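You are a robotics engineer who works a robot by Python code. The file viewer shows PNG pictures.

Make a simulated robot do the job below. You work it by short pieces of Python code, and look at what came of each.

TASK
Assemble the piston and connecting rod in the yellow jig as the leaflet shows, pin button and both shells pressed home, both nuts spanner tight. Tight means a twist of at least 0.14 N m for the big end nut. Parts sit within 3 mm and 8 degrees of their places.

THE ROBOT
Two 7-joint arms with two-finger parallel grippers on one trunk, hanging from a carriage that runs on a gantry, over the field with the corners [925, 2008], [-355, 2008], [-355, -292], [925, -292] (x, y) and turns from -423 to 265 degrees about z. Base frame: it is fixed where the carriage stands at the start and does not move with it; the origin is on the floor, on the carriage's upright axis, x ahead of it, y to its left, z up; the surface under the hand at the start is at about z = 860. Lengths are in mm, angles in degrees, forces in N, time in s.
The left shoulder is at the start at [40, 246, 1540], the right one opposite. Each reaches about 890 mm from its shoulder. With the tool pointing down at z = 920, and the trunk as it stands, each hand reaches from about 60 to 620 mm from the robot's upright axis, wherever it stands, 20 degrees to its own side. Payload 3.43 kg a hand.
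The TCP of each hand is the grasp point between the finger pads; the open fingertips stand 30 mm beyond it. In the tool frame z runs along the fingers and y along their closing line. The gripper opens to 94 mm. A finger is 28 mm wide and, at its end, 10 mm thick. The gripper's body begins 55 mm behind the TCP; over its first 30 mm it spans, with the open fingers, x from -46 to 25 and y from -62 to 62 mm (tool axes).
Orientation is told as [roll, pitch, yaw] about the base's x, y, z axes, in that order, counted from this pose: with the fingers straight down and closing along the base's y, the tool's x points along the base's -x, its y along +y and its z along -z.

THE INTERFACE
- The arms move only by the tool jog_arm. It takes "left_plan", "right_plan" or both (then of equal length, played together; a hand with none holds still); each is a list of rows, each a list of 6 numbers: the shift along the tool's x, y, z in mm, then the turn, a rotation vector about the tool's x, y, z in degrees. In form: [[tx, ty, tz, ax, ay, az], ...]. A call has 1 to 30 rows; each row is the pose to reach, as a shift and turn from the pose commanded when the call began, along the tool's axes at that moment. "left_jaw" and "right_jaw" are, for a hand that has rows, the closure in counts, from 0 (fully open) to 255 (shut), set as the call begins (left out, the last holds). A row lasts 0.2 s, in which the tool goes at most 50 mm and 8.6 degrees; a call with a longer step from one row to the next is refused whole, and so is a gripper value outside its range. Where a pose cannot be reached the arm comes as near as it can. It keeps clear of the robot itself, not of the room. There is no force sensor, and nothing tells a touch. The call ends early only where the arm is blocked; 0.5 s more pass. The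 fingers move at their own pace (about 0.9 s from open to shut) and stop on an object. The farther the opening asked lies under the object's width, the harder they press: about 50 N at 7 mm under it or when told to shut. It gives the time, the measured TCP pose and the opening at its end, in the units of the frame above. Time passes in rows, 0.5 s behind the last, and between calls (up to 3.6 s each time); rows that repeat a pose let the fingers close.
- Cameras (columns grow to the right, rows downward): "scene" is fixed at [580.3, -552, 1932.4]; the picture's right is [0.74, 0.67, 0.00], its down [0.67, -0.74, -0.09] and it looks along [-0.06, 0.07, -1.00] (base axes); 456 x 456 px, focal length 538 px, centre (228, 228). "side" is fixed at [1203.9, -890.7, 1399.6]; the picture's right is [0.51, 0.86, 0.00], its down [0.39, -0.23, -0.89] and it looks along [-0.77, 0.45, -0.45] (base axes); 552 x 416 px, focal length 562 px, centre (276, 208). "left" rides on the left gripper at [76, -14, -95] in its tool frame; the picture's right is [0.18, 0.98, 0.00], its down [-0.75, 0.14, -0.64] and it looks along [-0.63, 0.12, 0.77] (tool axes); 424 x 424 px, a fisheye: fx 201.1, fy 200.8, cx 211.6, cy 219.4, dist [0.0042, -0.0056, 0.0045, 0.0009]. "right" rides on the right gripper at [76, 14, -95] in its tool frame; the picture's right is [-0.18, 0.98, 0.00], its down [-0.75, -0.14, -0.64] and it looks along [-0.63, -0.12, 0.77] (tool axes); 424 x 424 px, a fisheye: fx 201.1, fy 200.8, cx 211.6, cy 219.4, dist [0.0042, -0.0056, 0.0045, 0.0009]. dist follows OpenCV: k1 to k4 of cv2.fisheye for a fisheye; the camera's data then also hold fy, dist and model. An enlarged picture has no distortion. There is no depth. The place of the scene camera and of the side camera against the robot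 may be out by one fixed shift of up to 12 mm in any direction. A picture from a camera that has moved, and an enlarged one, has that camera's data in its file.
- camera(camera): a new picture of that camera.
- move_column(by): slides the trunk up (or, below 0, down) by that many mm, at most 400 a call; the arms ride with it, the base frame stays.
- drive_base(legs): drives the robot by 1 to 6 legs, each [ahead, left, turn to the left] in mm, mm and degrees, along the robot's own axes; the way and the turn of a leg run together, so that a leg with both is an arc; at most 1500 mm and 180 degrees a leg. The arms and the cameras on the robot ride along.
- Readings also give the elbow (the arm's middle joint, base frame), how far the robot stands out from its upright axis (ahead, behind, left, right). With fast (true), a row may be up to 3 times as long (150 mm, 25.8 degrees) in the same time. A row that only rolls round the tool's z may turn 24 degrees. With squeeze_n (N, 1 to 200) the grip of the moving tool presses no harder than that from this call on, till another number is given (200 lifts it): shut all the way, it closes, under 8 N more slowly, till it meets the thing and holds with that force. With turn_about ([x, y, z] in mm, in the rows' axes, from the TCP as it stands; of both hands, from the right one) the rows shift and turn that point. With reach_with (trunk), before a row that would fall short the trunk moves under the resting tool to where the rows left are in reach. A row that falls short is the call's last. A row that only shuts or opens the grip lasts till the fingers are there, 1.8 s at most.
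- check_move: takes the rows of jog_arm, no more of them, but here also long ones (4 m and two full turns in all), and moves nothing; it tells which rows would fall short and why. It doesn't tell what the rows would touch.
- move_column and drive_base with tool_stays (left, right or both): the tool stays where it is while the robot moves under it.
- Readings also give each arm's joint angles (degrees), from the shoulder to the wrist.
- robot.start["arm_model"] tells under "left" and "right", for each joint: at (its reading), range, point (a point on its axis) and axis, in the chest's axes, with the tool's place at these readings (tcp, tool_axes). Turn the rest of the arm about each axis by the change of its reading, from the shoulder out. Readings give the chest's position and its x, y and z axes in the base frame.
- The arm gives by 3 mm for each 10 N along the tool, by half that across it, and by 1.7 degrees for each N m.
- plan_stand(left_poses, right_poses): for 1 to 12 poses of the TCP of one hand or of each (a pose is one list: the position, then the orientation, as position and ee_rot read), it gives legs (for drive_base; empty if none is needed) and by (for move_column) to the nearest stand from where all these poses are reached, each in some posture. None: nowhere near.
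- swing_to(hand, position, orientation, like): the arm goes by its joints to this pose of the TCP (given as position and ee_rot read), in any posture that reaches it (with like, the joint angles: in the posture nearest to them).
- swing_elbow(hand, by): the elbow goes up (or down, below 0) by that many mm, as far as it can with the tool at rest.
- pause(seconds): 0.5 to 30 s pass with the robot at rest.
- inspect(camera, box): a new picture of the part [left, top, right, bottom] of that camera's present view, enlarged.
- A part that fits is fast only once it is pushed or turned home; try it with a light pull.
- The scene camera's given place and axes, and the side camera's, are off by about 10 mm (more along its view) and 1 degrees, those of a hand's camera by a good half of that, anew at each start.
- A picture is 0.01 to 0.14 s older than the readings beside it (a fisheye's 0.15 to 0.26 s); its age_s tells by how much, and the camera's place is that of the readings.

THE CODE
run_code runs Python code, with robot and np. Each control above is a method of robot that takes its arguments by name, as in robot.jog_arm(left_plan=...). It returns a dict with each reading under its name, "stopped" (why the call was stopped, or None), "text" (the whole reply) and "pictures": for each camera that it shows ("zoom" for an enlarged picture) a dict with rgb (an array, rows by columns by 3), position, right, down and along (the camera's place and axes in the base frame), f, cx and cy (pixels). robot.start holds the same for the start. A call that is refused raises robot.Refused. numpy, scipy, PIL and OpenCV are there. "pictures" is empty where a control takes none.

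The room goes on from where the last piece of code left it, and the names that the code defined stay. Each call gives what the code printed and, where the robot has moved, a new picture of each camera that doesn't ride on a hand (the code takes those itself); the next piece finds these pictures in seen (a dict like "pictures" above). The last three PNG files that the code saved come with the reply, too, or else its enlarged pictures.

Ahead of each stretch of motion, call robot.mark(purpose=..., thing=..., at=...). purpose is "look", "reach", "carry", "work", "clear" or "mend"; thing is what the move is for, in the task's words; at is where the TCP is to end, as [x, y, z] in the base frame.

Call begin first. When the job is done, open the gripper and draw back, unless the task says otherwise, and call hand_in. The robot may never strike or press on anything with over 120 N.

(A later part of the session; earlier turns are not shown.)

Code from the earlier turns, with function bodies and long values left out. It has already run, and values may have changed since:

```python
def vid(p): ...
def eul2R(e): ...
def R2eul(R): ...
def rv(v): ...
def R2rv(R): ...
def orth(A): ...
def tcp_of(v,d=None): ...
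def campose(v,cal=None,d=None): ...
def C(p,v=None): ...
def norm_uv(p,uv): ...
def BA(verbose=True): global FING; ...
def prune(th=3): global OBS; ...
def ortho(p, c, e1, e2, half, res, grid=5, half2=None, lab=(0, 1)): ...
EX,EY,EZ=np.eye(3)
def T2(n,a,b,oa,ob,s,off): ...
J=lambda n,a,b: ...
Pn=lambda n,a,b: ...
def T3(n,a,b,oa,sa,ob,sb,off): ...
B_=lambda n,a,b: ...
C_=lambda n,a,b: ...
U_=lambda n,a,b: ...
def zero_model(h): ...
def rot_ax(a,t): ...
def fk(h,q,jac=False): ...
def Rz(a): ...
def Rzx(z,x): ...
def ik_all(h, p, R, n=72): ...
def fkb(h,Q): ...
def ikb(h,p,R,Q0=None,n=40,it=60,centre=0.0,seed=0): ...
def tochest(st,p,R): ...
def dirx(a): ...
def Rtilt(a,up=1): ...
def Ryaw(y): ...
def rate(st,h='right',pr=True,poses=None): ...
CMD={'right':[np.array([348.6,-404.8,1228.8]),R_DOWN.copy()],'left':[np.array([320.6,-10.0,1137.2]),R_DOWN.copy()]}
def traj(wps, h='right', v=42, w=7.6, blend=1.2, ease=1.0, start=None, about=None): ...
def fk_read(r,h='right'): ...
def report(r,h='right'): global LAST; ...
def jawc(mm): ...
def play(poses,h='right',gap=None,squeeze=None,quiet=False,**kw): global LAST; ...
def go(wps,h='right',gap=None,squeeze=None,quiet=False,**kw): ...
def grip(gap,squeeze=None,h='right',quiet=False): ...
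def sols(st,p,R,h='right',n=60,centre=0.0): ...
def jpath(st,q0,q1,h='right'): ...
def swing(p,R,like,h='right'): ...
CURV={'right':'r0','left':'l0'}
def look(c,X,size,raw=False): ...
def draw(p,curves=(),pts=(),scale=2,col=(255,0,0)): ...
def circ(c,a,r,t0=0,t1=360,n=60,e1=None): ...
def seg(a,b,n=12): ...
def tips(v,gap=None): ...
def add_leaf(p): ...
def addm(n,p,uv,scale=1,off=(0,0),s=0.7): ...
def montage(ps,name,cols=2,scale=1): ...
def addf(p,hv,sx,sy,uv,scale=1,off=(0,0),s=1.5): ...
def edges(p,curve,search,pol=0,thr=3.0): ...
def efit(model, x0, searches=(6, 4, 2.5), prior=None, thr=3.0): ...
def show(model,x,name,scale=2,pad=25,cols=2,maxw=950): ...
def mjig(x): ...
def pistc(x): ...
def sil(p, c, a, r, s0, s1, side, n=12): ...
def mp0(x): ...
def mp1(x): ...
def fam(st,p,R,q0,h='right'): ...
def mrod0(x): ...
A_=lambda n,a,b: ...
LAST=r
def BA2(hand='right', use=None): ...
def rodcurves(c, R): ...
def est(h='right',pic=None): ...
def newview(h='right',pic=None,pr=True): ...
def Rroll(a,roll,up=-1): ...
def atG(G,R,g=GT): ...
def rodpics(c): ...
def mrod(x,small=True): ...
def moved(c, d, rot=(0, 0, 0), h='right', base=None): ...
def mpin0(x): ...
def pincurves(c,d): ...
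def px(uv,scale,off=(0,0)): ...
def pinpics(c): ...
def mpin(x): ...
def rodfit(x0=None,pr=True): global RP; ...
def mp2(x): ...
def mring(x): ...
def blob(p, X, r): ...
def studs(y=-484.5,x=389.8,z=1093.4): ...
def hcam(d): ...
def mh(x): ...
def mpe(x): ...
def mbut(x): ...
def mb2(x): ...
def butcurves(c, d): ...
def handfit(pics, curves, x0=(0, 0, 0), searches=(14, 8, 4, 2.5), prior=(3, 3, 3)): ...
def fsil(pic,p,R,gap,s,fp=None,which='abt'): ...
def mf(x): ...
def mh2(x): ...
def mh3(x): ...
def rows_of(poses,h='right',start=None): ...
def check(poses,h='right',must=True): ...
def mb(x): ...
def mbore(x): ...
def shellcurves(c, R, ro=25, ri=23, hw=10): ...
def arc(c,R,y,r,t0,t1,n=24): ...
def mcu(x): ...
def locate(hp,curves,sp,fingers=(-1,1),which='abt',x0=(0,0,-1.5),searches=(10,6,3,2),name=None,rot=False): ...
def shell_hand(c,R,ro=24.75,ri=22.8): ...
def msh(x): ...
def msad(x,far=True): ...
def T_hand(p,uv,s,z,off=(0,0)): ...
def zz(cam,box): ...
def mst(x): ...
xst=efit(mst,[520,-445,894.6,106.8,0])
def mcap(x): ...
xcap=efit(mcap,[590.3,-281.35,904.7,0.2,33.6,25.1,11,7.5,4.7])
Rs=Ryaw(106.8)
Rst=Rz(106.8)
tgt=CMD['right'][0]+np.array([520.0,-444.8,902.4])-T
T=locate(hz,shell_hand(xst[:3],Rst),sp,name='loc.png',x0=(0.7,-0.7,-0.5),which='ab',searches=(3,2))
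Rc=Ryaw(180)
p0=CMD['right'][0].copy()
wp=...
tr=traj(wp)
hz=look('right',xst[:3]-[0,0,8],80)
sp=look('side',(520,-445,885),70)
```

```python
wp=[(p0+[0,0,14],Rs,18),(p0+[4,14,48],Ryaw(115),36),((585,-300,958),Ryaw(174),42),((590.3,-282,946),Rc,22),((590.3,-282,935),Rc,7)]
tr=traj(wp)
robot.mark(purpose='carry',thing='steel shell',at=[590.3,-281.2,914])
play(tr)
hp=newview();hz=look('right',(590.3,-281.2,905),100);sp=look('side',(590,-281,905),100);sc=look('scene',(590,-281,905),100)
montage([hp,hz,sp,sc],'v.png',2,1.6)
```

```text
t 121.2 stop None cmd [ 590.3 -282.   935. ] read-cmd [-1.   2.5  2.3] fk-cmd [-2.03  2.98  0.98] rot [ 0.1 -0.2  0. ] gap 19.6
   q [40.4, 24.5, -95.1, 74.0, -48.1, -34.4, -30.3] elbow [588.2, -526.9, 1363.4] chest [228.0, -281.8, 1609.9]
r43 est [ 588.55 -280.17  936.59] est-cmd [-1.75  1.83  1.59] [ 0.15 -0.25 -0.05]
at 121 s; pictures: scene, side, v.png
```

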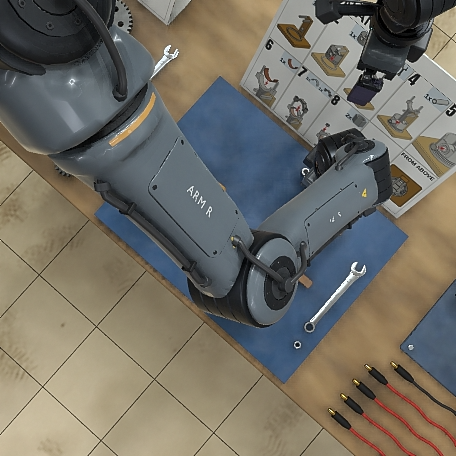

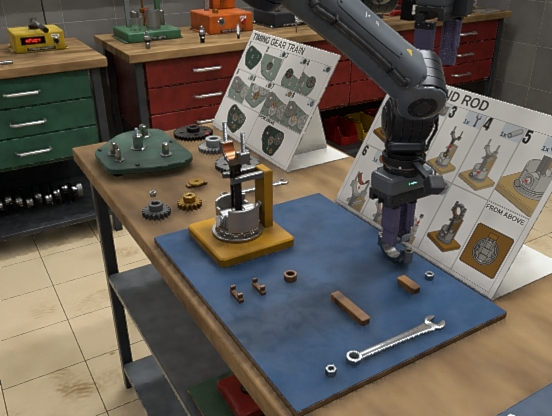

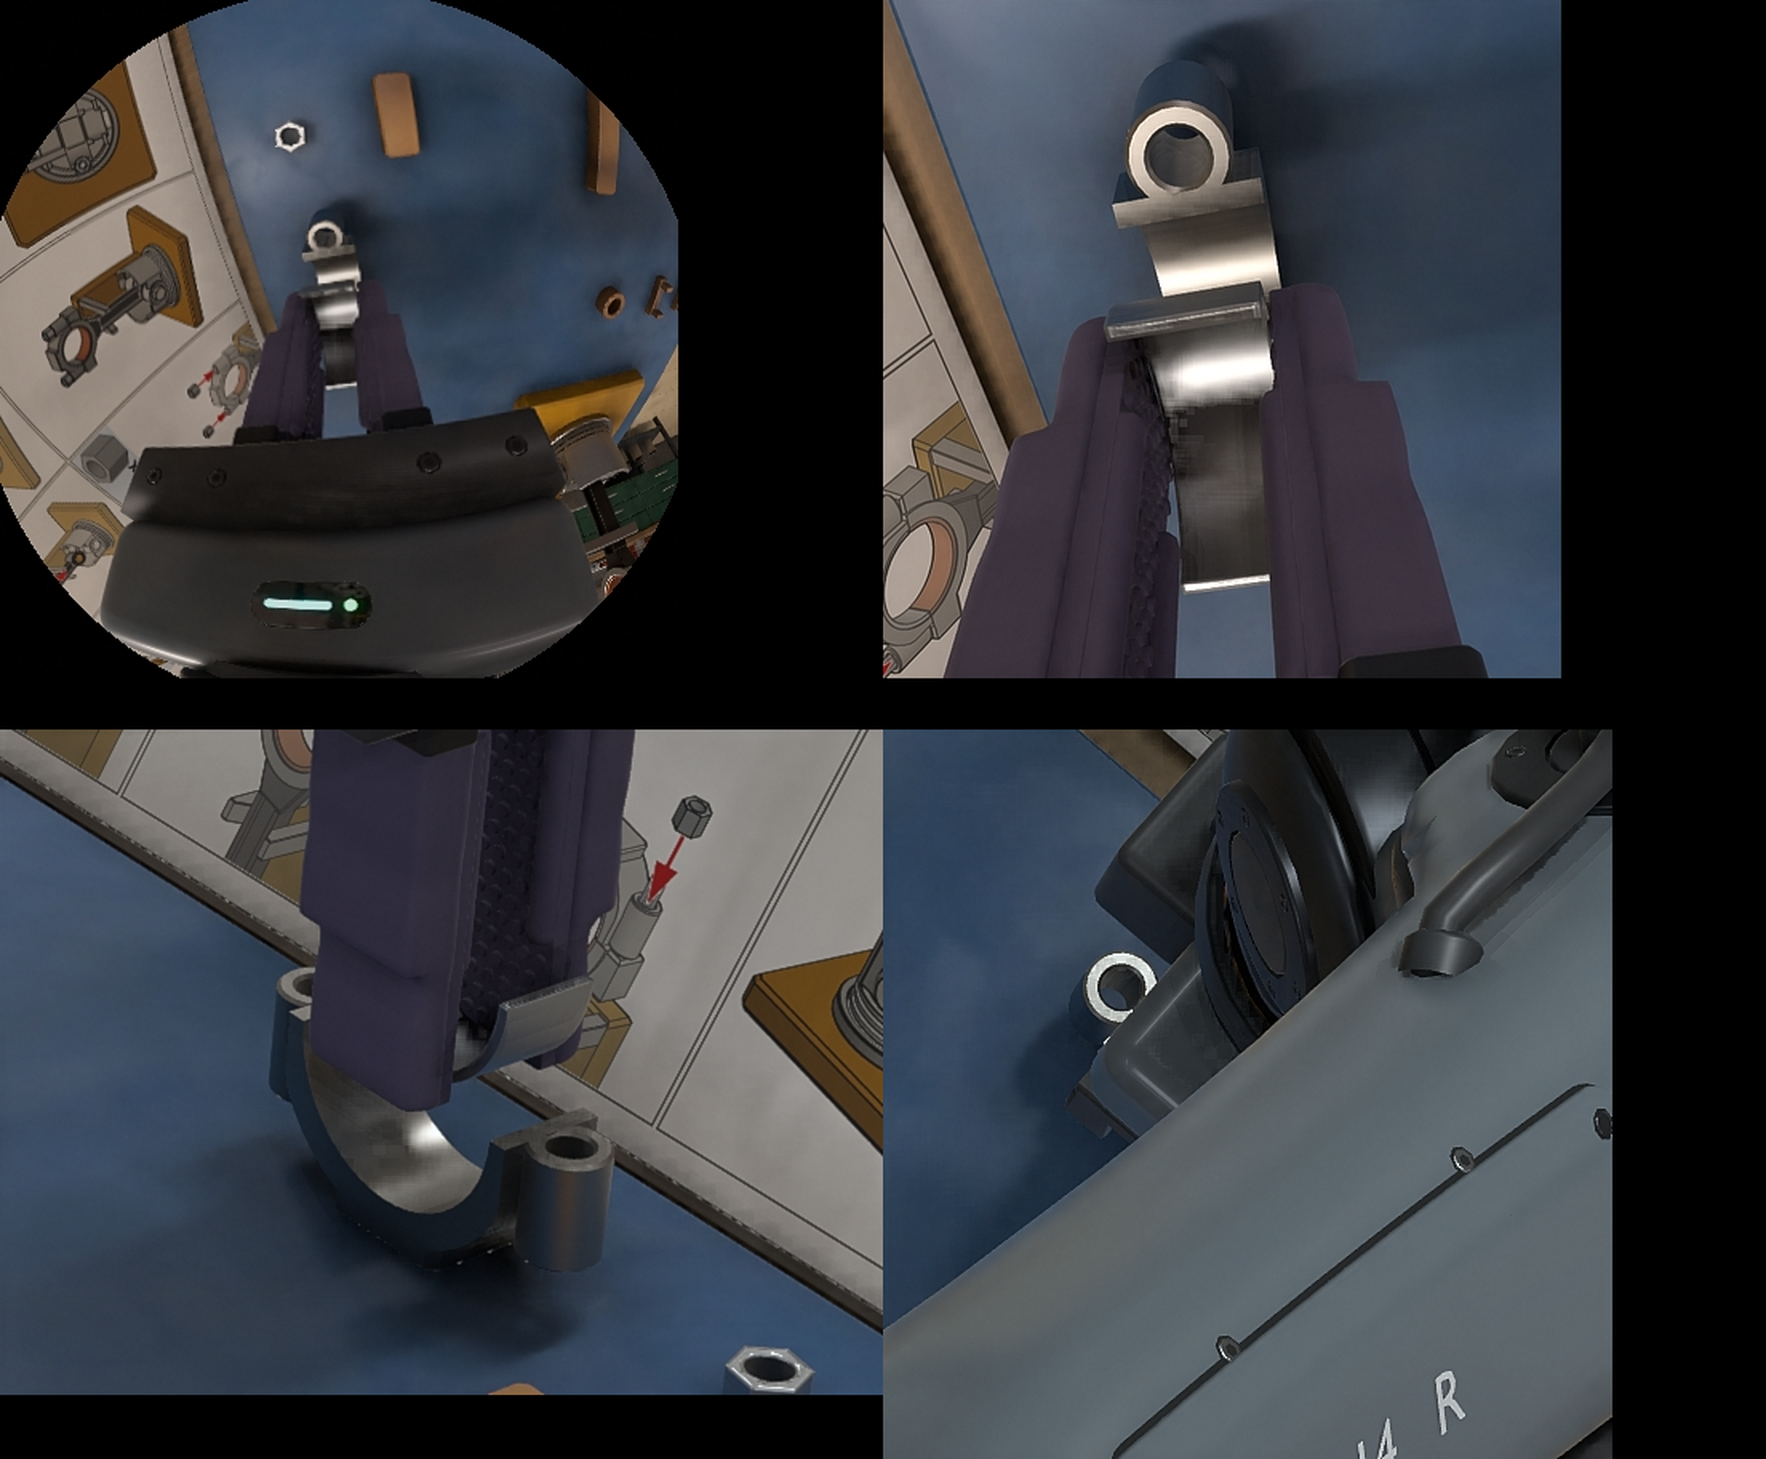

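```python
def capnear(c,R=np.eye(3),s=1):
    u,w,n=R.T
    return [circ(c+u*s*33.68,n,4.86),circ(c+u*s*33.68,n,7.0,-100,100,e1=u*s),seg(c+u*s*25.03-w*9,c+u*s*25.03+w*9),seg(c+u*s*25.5+w*11.1,c+u*s*28+w*11.1,5),seg(c+u*s*25.5-w*11.1,c+u*s*28-w*11.1,5)]
cC=xcap[:3].copy()
T=locate(hz,capnear(cC),sp,name='loc.png',x0=(0.7,-0.7,-0.5),fingers=(-1,1),which='ab',searches=(10,6,3,2))
Tp,TR=tcp_of(CURV['right']);hq=dict(hz);hq['position']=hz['position']+T-Tp
def mS(x):
    c=x[:3];R=Rz(x[3])@rv([0,x[4],0]);u,w,n=R.T;ro,ri=24.75,22.8
    return [(sp,seg(c+u*ro-w*8,c+u*ro+w*8)),(sp,arc(c,R,-10,ro,5,70)),(sp,arc(c,R,10,ro,5,60)),(sp,arc(c,R,-10,ri,5,50)),
      (hq,seg(c+u*ri-w*8,c+u*ri+w*8)),(hq,seg(c-u*ro-w*6,c-u*ro+w*8)),(hq,arc(c,R,10,ri,100,172)),(hq,seg(c+u*ri+w*10,c+u*ro+w*10,4)),(hq,seg(c+u*ri-w*10,c+u*ro-w*10,4))]
xs_=efit(mS,[T[0],T[1],T[2]-6.6,0,0],searches=(6,4,2),thr=1.5);show(mS,xs_,'f1.png',maxw=700)
print('shell-cap',xs_[:3]-cC,'shell-TCP',xs_[:3]-T)
```

```text
fit [-0.04  0.1   0.29] sd [0.14 0.06 0.47] n 132 med 0.18
TCP [ 588.52 -280.07  936.88] minus cmd [-1.78  1.93  1.88]
fit [ 589.71 -280.28  930.7    -0.36   -0.41] sd [0.14 0.09 0.16 0.17 0.17] n 107 med 0.29
shell-cap [-0.56  0.92 25.67] shell-TCP [ 1.2  -0.22 -6.18]
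at 121 s; pictures: loc.png, f1.png
```

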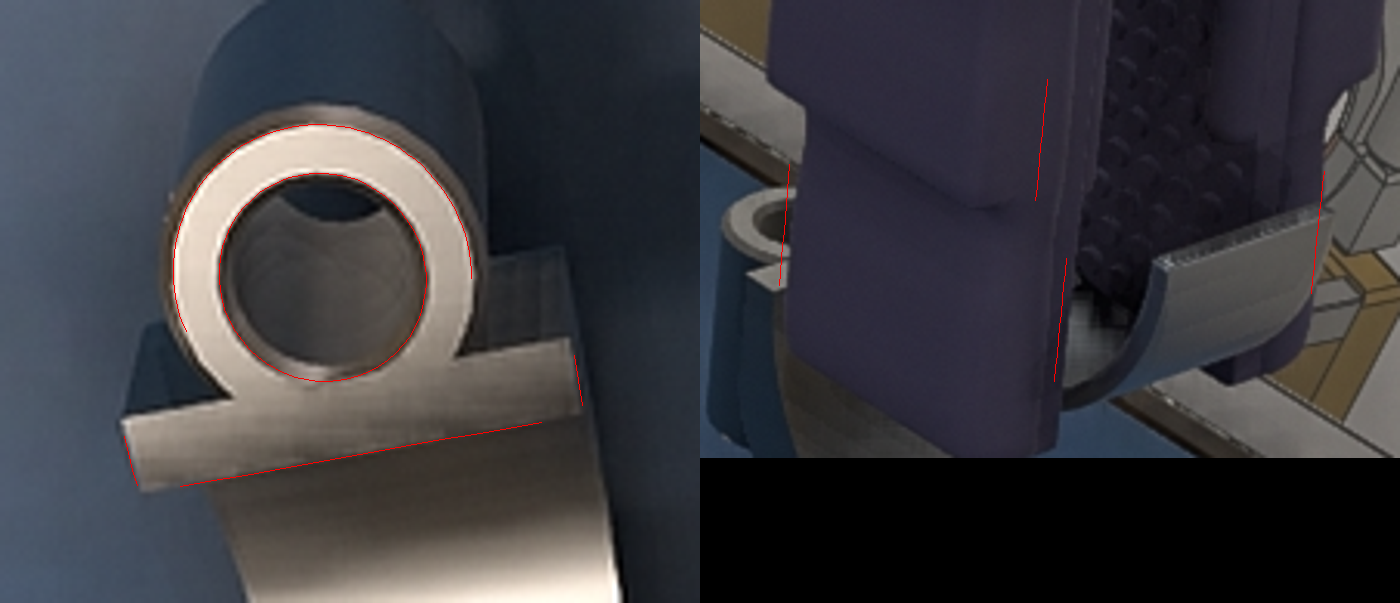

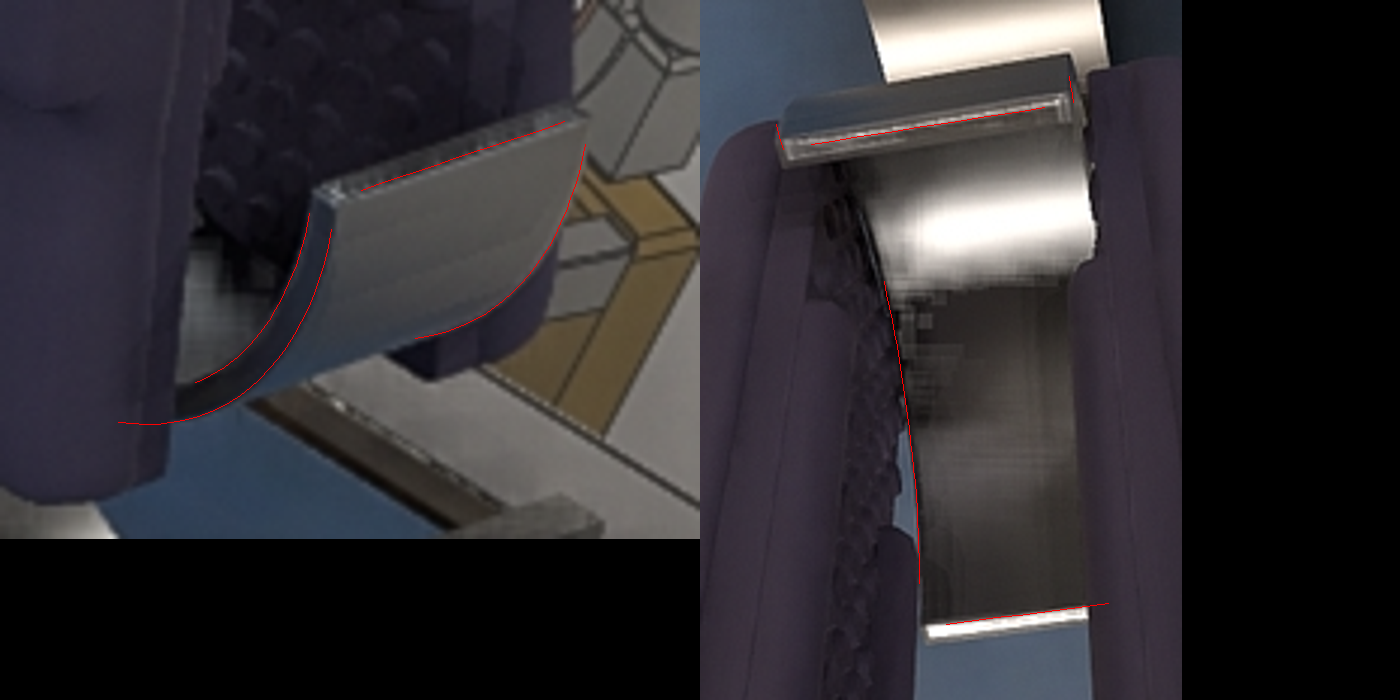

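```python
tgt=CMD['right'][0]+np.array([0.7,-0.9,-19.5])
go([(tgt+[0,0,9],Rc,12),(tgt,Rc,5)])
hp=newview();hz=look('right',(605,-281.2,905),80);sp=look('side',(595,-281,897),80)
montage([hz,sp],'v.png',2,1.8)
T=locate(hz,capnear(cC)[:2],sp,name='loc.png',x0=(0.7,-0.2,-0.5),fingers=(-1,1),which='ab',searches=(10,6,3,2))
```

```text
t 122.6 stop None cmd [ 591.  -282.9  915.5] read-cmd [-0.5  1.   2.2] fk-cmd [-1.22  3.42  1.33] rot [ 0.1 -0.2  0. ] gap 19.6
   q [39.4, 22.6, -96.0, 69.2, -45.1, -32.7, -33.1] elbow [578.9, -518.1, 1356.4] chest [228.1, -281.9, 1609.9]
r44 est [ 589.77 -281.55  917.21] est-cmd [-1.23  1.35  1.71] [ 0.13 -0.21 -0.04]
fit [-0.58  0.65 -3.24] sd [0.15 0.06 0.41] n 120 med 0.14
TCP [ 589.19 -280.9   913.97] minus cmd [-1.81  2.   -1.53]
at 123 s; pictures: scene, side, v.png, loc.png
```

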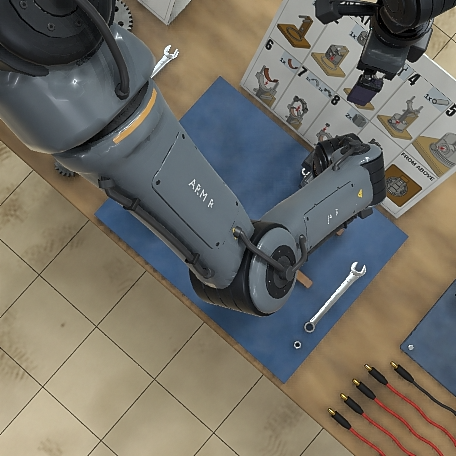

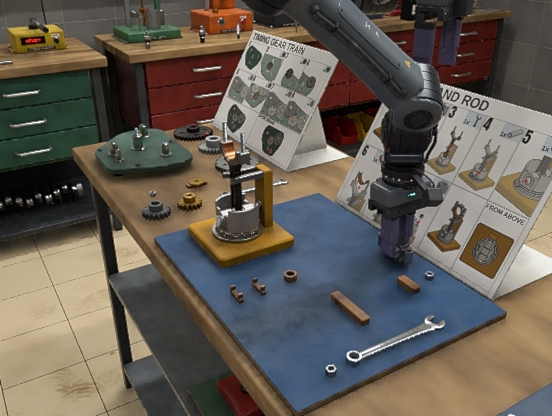

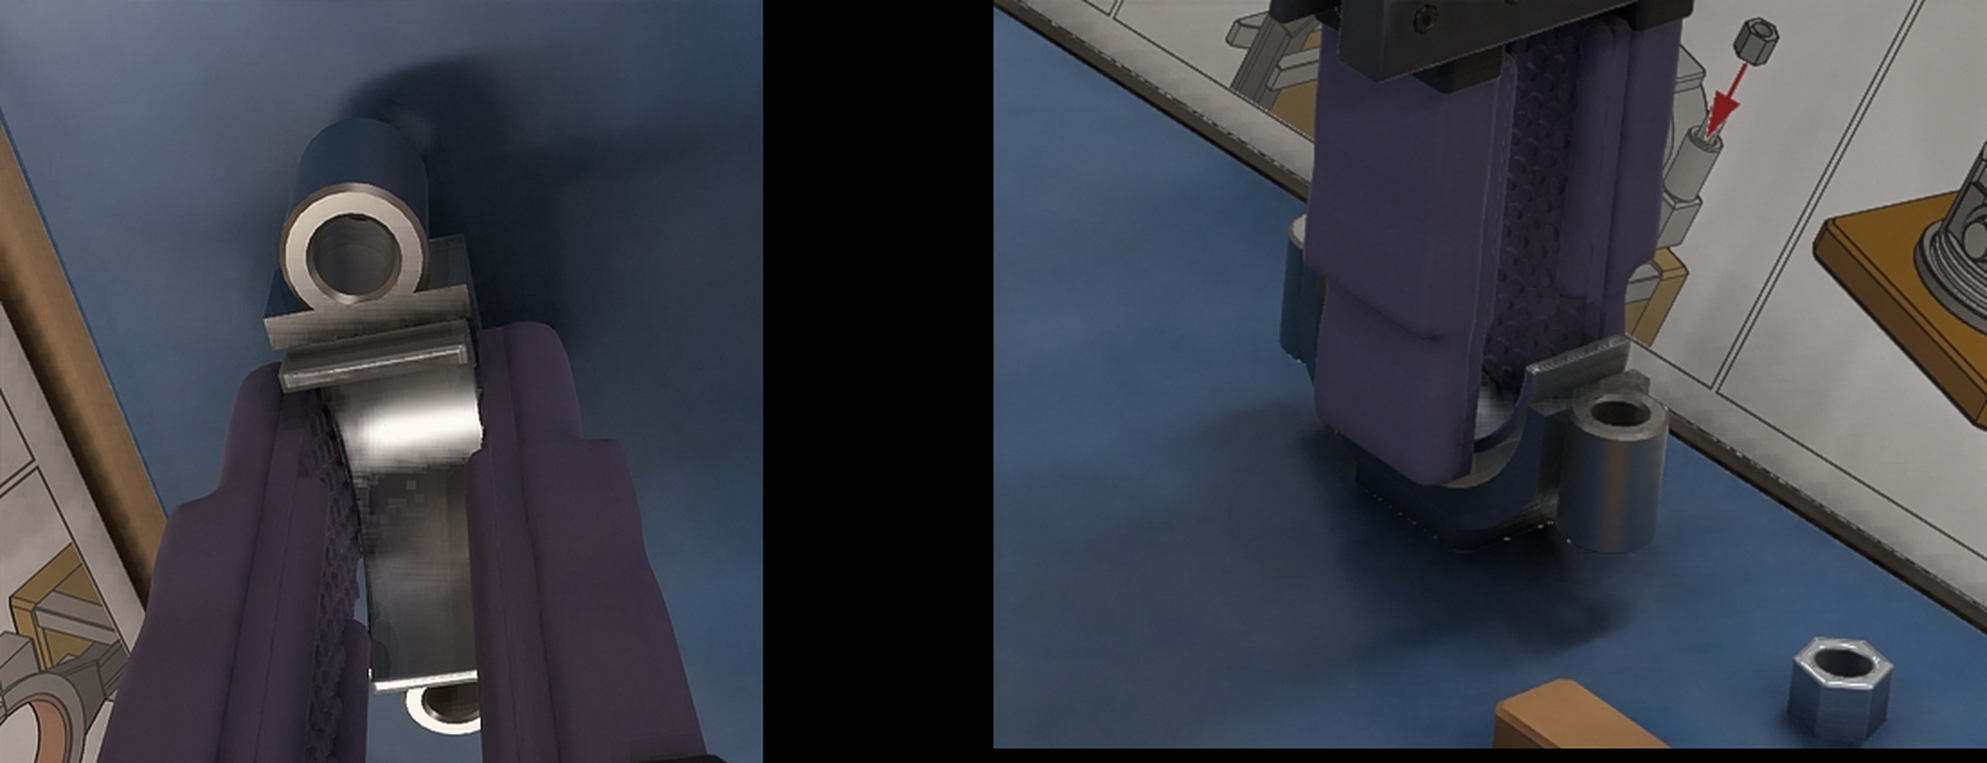

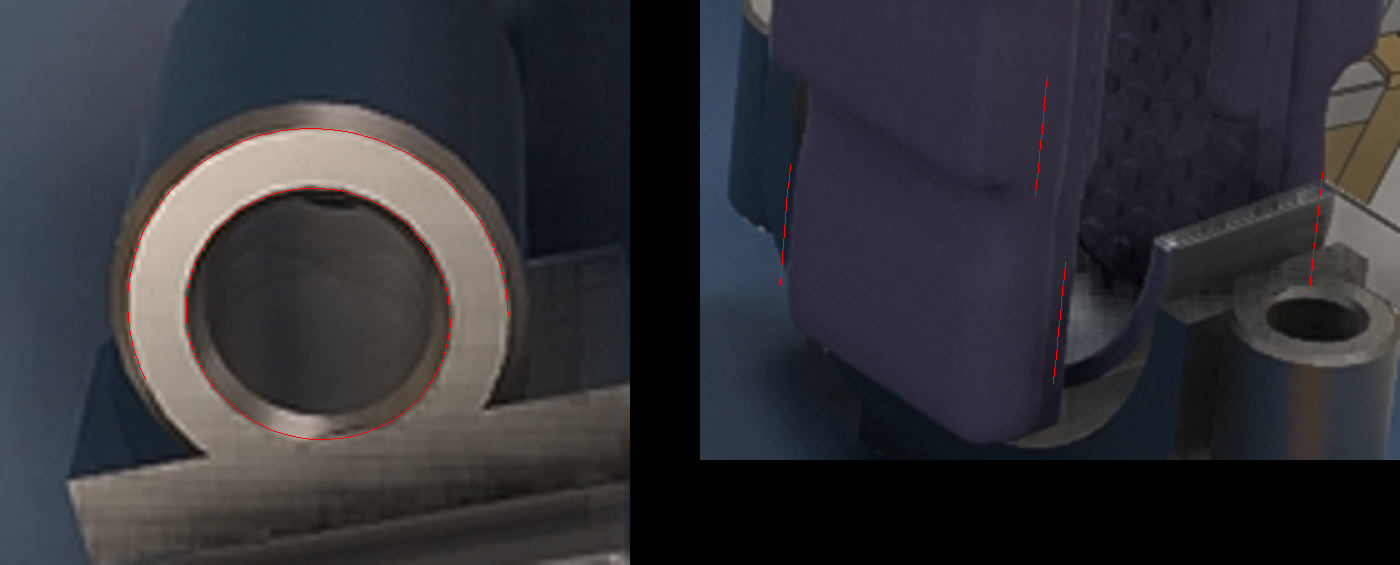

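```python
def mS2(x):
    c=x[:3];R=rv([0,x[3],0]);u,w,n=R.T;ro,ri=24.75,22.8
    return [(sp,seg(c+u*(ro-0.5)-w*8,c+u*(ro-0.5)+w*8)),(sp,arc(c,R,-10,ro,20,55)),(sp,arc(c,R,-10,ri,5,50)),(sp,arc(c,R,10,ro,1,12,6))]
xs_=efit(mS2,[590.3,-281.2,910.5,0],searches=(6,4,2),thr=1.5,prior=(1,.3,3,.3))
a=ortho(sp,(600,-291.2,898),EX,EZ,32,0.08,half2=30)
b=ortho(hz,(613,-281.2,905),-EY,EX,25,0.06,half2=22)
montage([a,b],'v.png',2)
```

```text
fit [ 590.35 -281.19  910.62    2.23] sd [0.32 0.29 0.3  0.42] n 56 med 0.25
at 123 s; pictures: v.png
```

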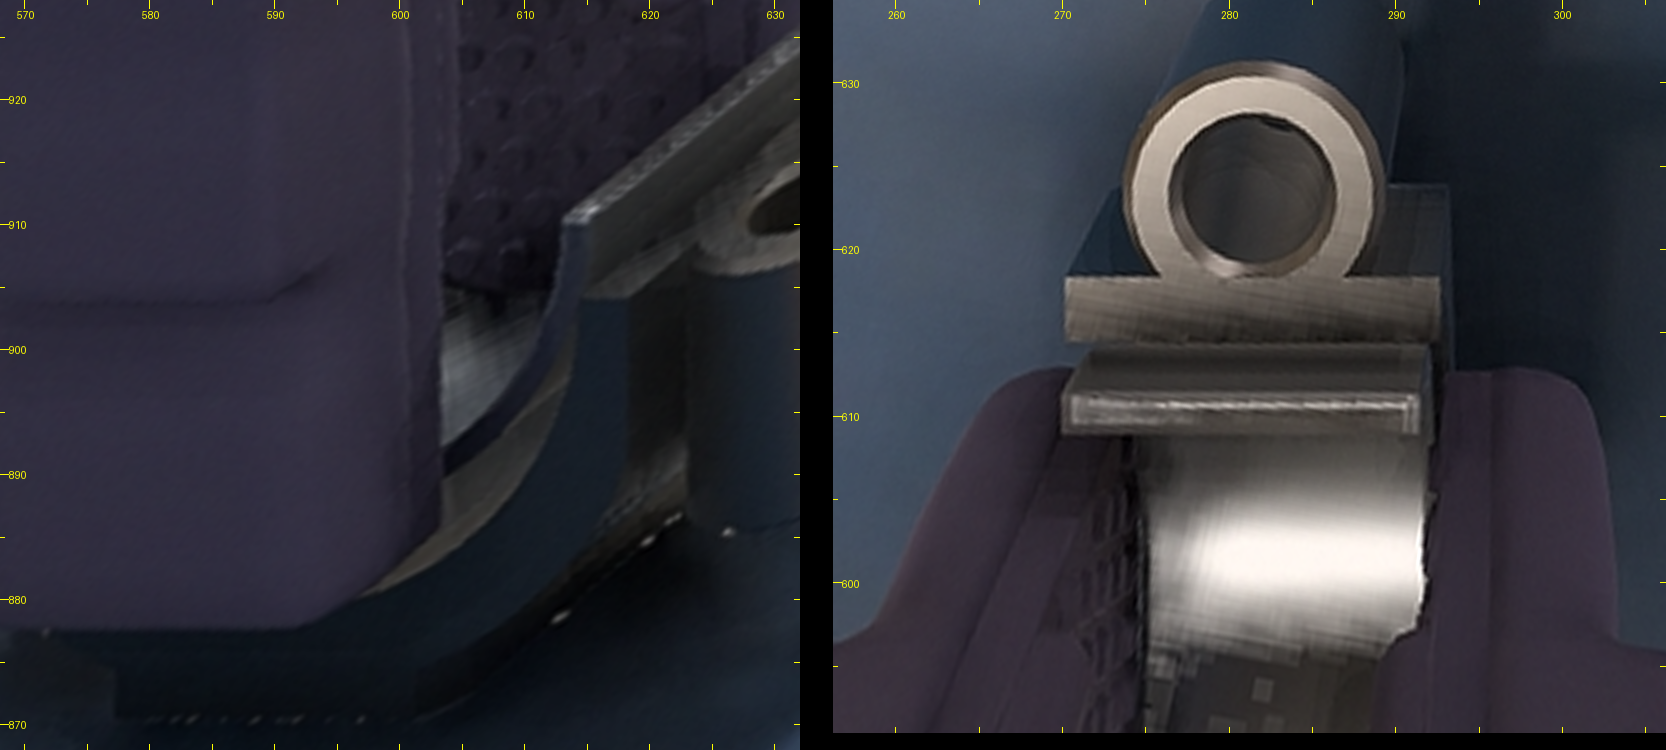

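```python
p1=CMD['right'][0]+np.array([0,0,-2.3])
play([(p1+[0,0,0.8],Rc),(p1,Rc)],quiet=True)
grip(27,quiet=True)
robot.mark(purpose='work',thing='steel shell',at=[590.3,-281.2,914])
go([(p1+[0,0,10],Rc,7)])
hp=newview();hz=look('right',(600,-281.2,905),80);sp=look('side',(595,-281,897),80)
a=ortho(sp,(595,-291.2,898),EX,EZ,36,0.08,half2=30)
b=ortho(hz,(598,-281.2,905),-EY,EX,25,0.08,half2=40)
montage([a,b],'v.png',2)
```

```text
t 125.2 stop None cmd [ 591.  -282.9  923.2] read-cmd [-0.1  1.1  2.5] fk-cmd [-0.89  1.24  1.61] rot [ 0.1 -0.3 -0.1] gap 26.6
   q [39.8, 23.7, -95.6, 71.4, -46.3, -33.5, -32.0] elbow [586.1, -522.9, 1360.5] chest [228.1, -281.9, 1609.9]
r45 est [ 590.43 -281.91  925.43] est-cmd [-0.57  0.99  2.23] [ 0.1  -0.31 -0.11]
at 125 s; pictures: scene, side, v.png
```

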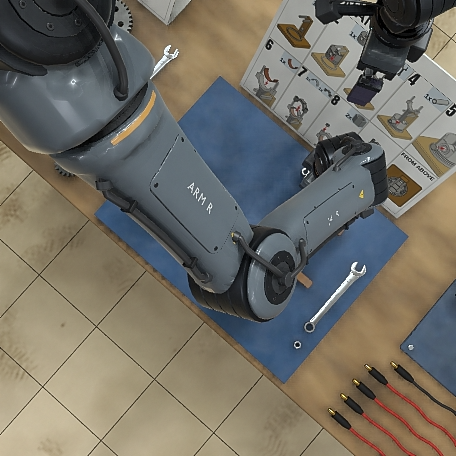

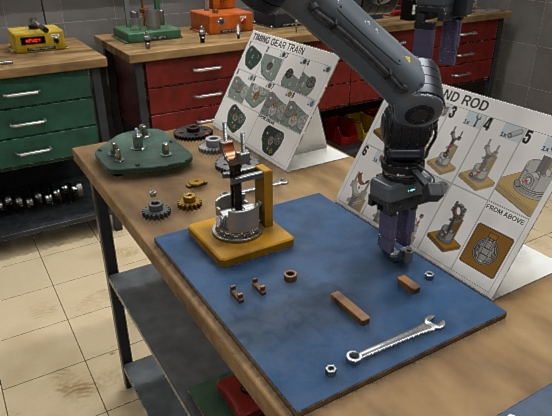

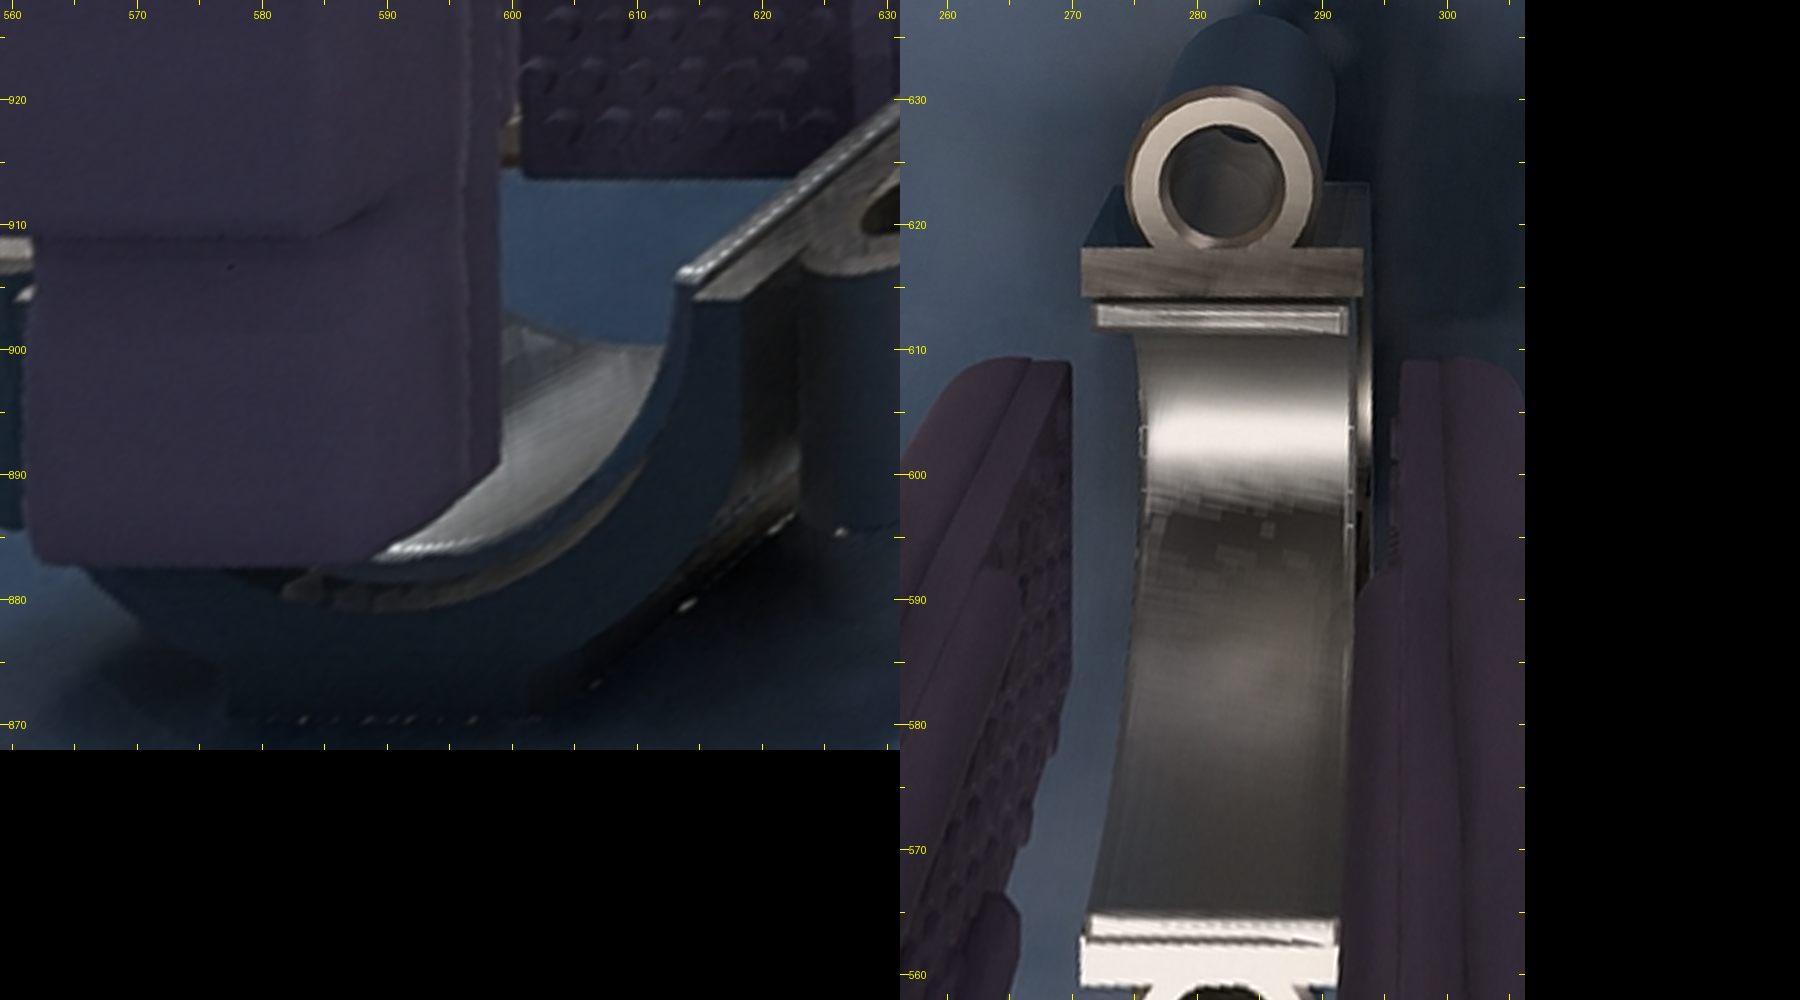

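```python
grip(0,20,quiet=True)
p2=CMD['right'][0].copy();p2[2]=908.3
go([(p2+[0,0,8.5],Rc,6),(p2,Rc,3)])
hp=newview();hz=look('right',(600,-281.2,905),80);sp=look('side',(595,-281,897),80)
a=ortho(sp,(595,-291.2,898),EX,EZ,36,0.08,half2=30)
b=ortho(hz,(598,-281.2,905),-EY,EX,25,0.08,half2=40)
montage([a,b],'v.png',2)
```

```text
t 128.4 stop None cmd [ 591.  -282.9  908.3] read-cmd [0.2 2.3 9.6] fk-cmd [-1.4   2.44  9.87] rot [-0.1 -0.3  0.1] gap 0.0
   q [39.3, 22.4, -95.8, 69.0, -45.4, -32.8, -33.1] elbow [580.5, -520.4, 1358.2] chest [228.3, -282.9, 1611.2]
r46 est [ 590.13 -280.97  917.82] est-cmd [-0.87  1.93  9.52] [-0.06 -0.23  0.01]
at 128 s; pictures: scene, side, v.png
```

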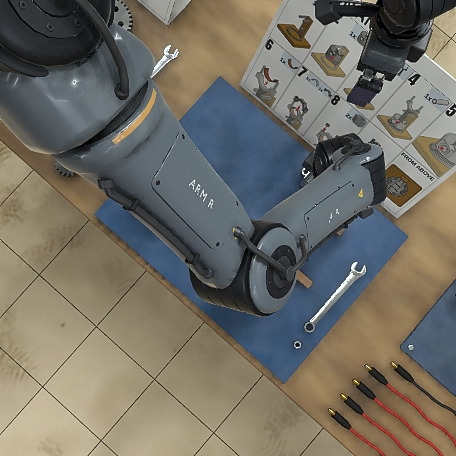

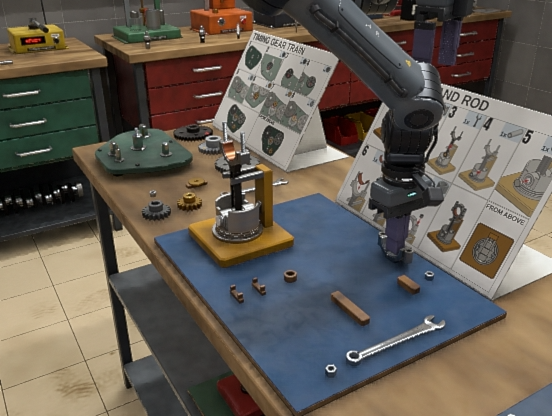

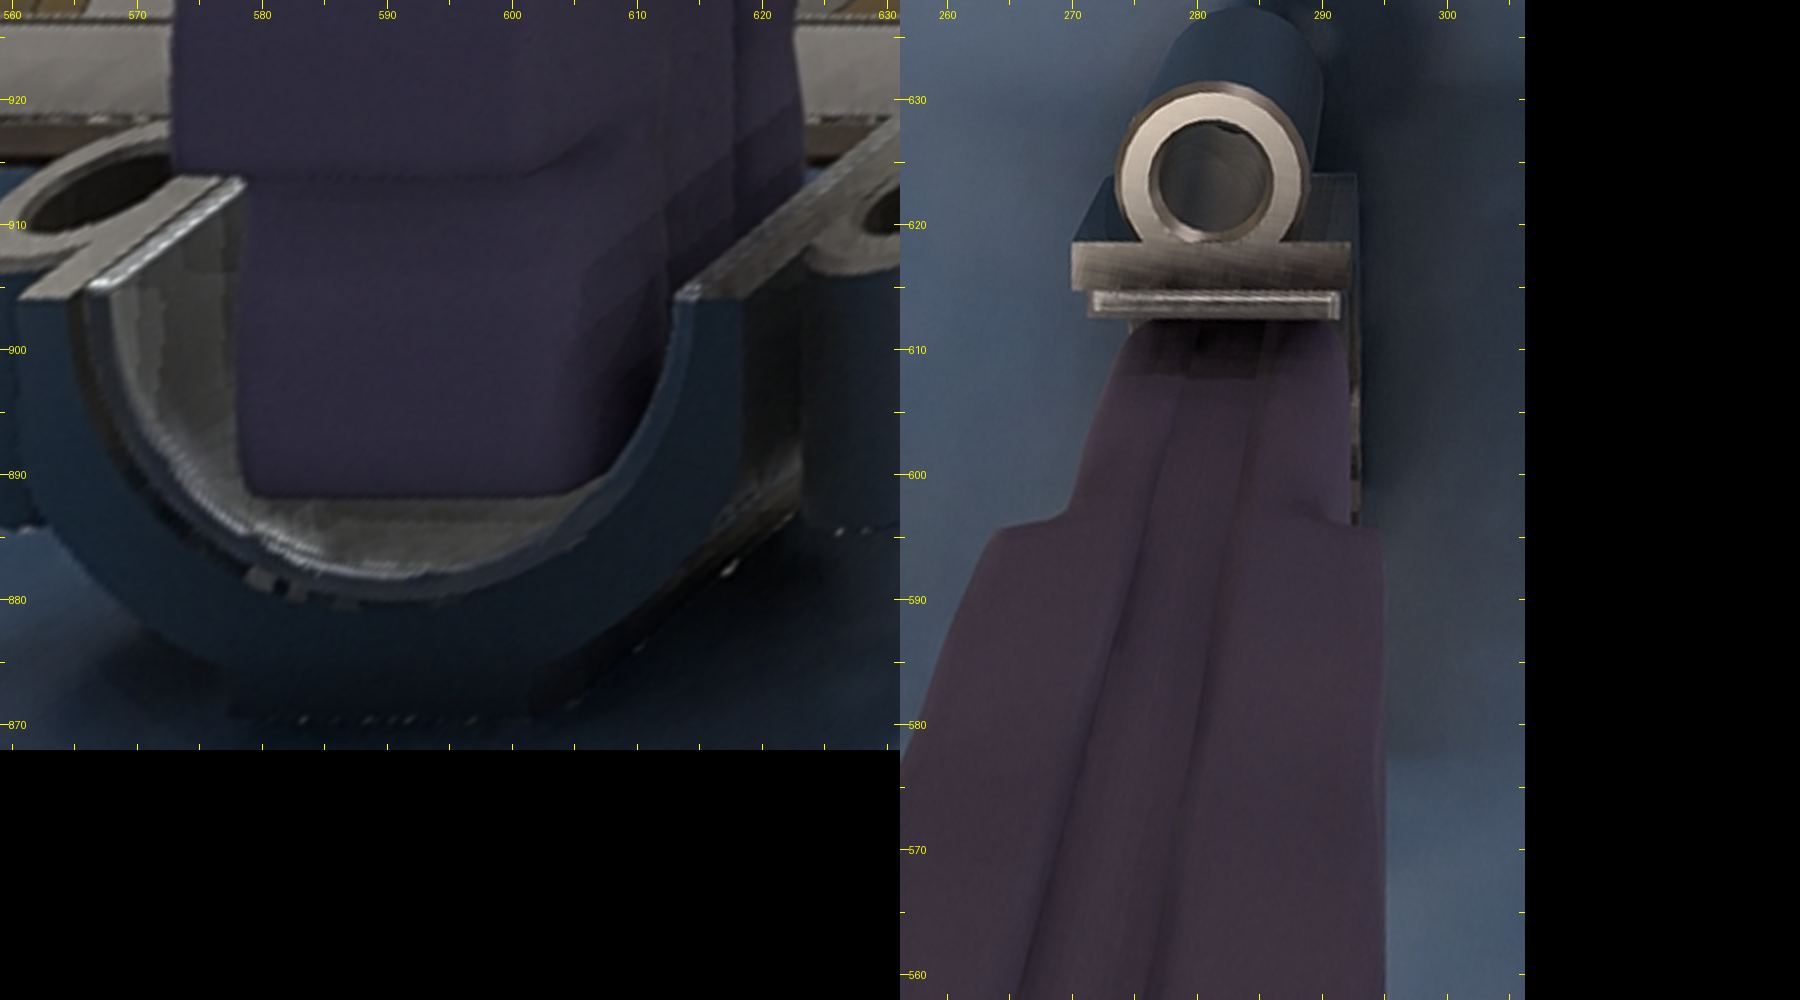

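```python
p3=CMD['right'][0].copy();p3[2]=918.5
play([(p3-[0,0,1.5],Rc),(p3,Rc)],quiet=True)
grip(27,quiet=True)
p4=p3.copy();p4[2]=913.9
play([(p4+[0,0,1.5],Rc),(p4,Rc)],quiet=True)
grip(0,10)
sp0=look('side',(595,-281,897),80)
if LAST['right_finger_gap']>15 and LAST['right_finger_gap']<21:
    play([(p4+[0,0,2],Rc),(p4+[0,0,3.5],Rc)])
hp=newview();sp=look('side',(595,-281,897),80)
a=ortho(sp0,(595,-291.2,892),EX,EZ,38,0.08,half2=30);b=ortho(sp,(595,-291.2,892),EX,EZ,38,0.08,half2=30)
montage([a,b],'v.png',2)
```

```text
t 131.7 stop None cmd [ 591.  -282.9  913.9] read-cmd [-1.8  2.   2. ] fk-cmd [-1.3   2.77  2.66] rot [ 0.1 -0.2 -0.1] gap 21.6
   q [39.2, 22.4, -95.9, 68.7, -44.9, -32.6, -33.4] elbow [583.2, -518.1, 1359.3] chest [228.2, -282.6, 1611.5]
r47 est [ 589.25 -281.13  915.6 ] est-cmd [-1.75  1.77  1.7 ] [ 0.1  -0.21 -0.07]
at 132 s; pictures: scene, side, v.png
```

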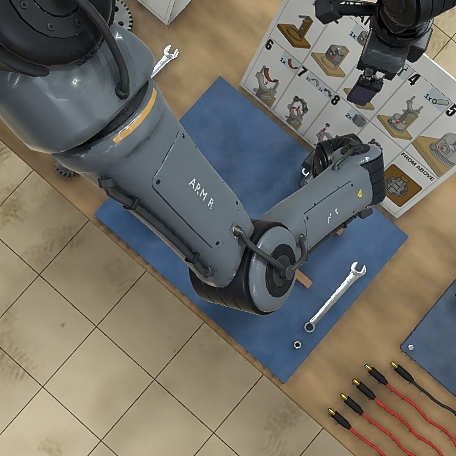

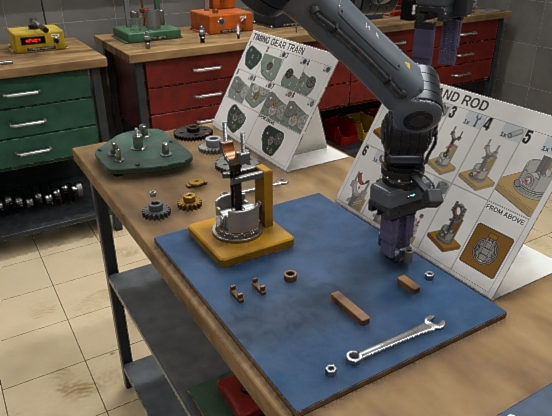

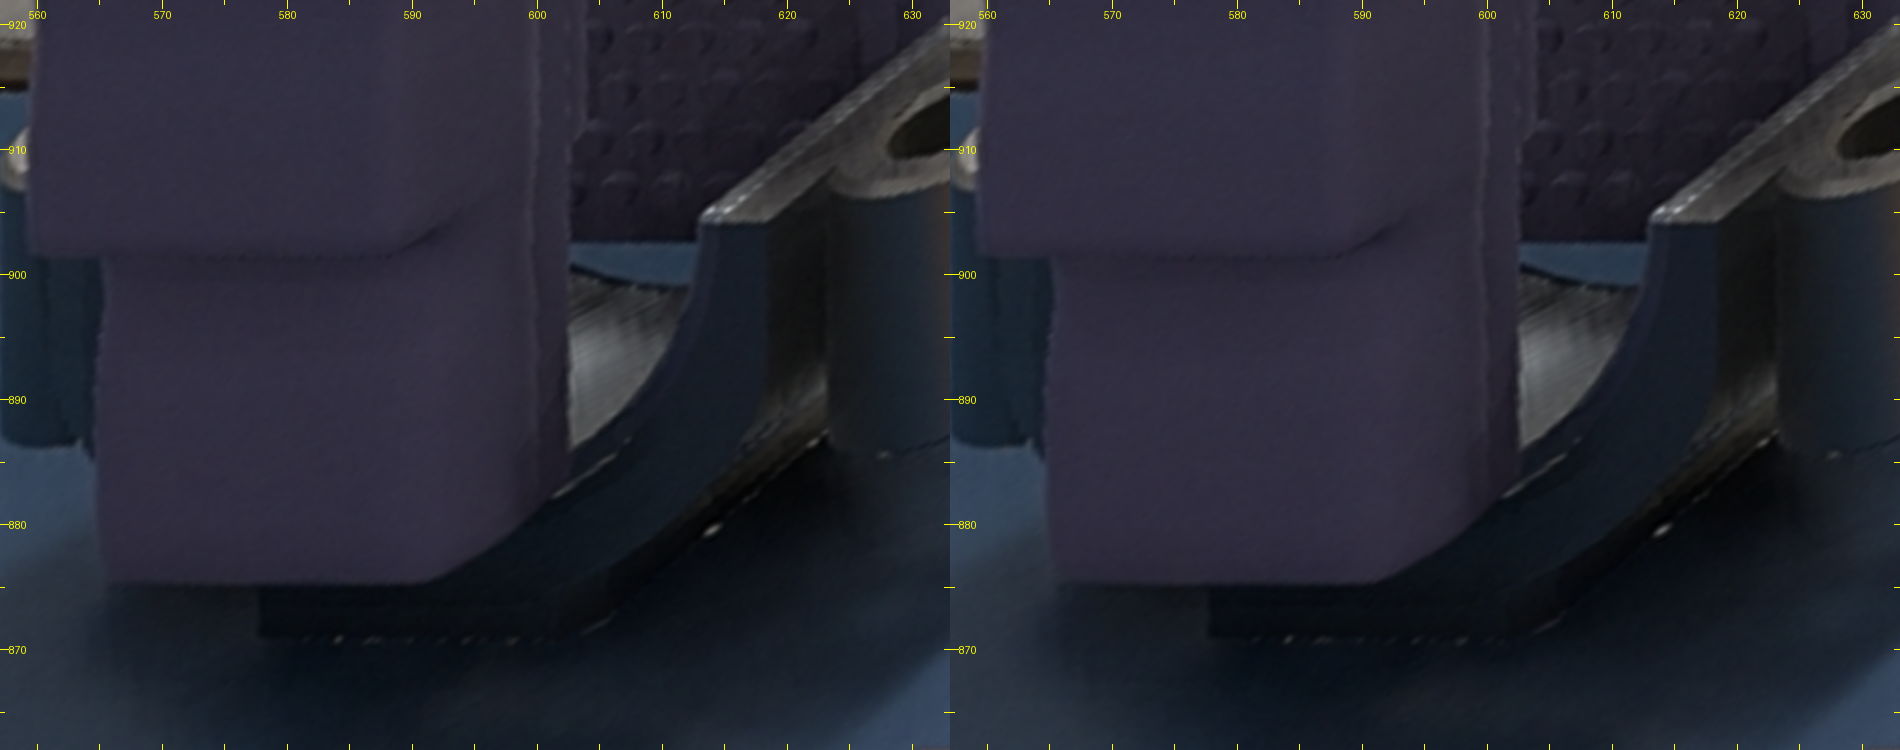

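```python
grip(25,quiet=True)
p4=CMD['right'][0]+np.array([0.8,0,1.6])
play([(p4,Rc)],quiet=True)
grip(0,10)
sp0=look('side',(595,-281,897),80)
if 15<LAST['right_finger_gap']<21:
    play([(p4+[0,0,2],Rc),(p4+[0,0,3.5],Rc)])
hp=newview();sp=look('side',(595,-281,897),80)
a=ortho(sp0,(595,-291.2,892),EX,EZ,38,0.08,half2=30);b=ortho(sp,(595,-291.2,892),EX,EZ,38,0.08,half2=30)
montage([a,b],'v.png',2)
```

```text
t 133.9 stop None cmd [ 591.8 -282.9  915.5] read-cmd [-0.5  2.   1.1] fk-cmd [-1.04  2.69  1.93] rot [-0.  -0.2 -0.1] gap 19.4
   q [39.3, 22.4, -95.8, 68.7, -45.2, -32.6, -33.3] elbow [581.6, -516.7, 1357.4] chest [228.3, -282.6, 1611.5]
t 134.5 stop None cmd [ 591.8 -282.9  919. ] read-cmd [-2.3  1.4  1.5] fk-cmd [-1.45  1.93  1.63] rot [ 0.1 -0.2 -0.1] gap 19.4
   q [39.4, 22.9, -95.6, 69.7, -45.6, -33.0, -32.9] elbow [580.4, -517.7, 1357.8] chest [228.2, -282.6, 1611.5]
r48 est [ 589.93 -281.53  920.37] est-cmd [-1.87  1.37  1.37] [ 0.1  -0.2  -0.12]
at 135 s; pictures: scene, side, v.png
```

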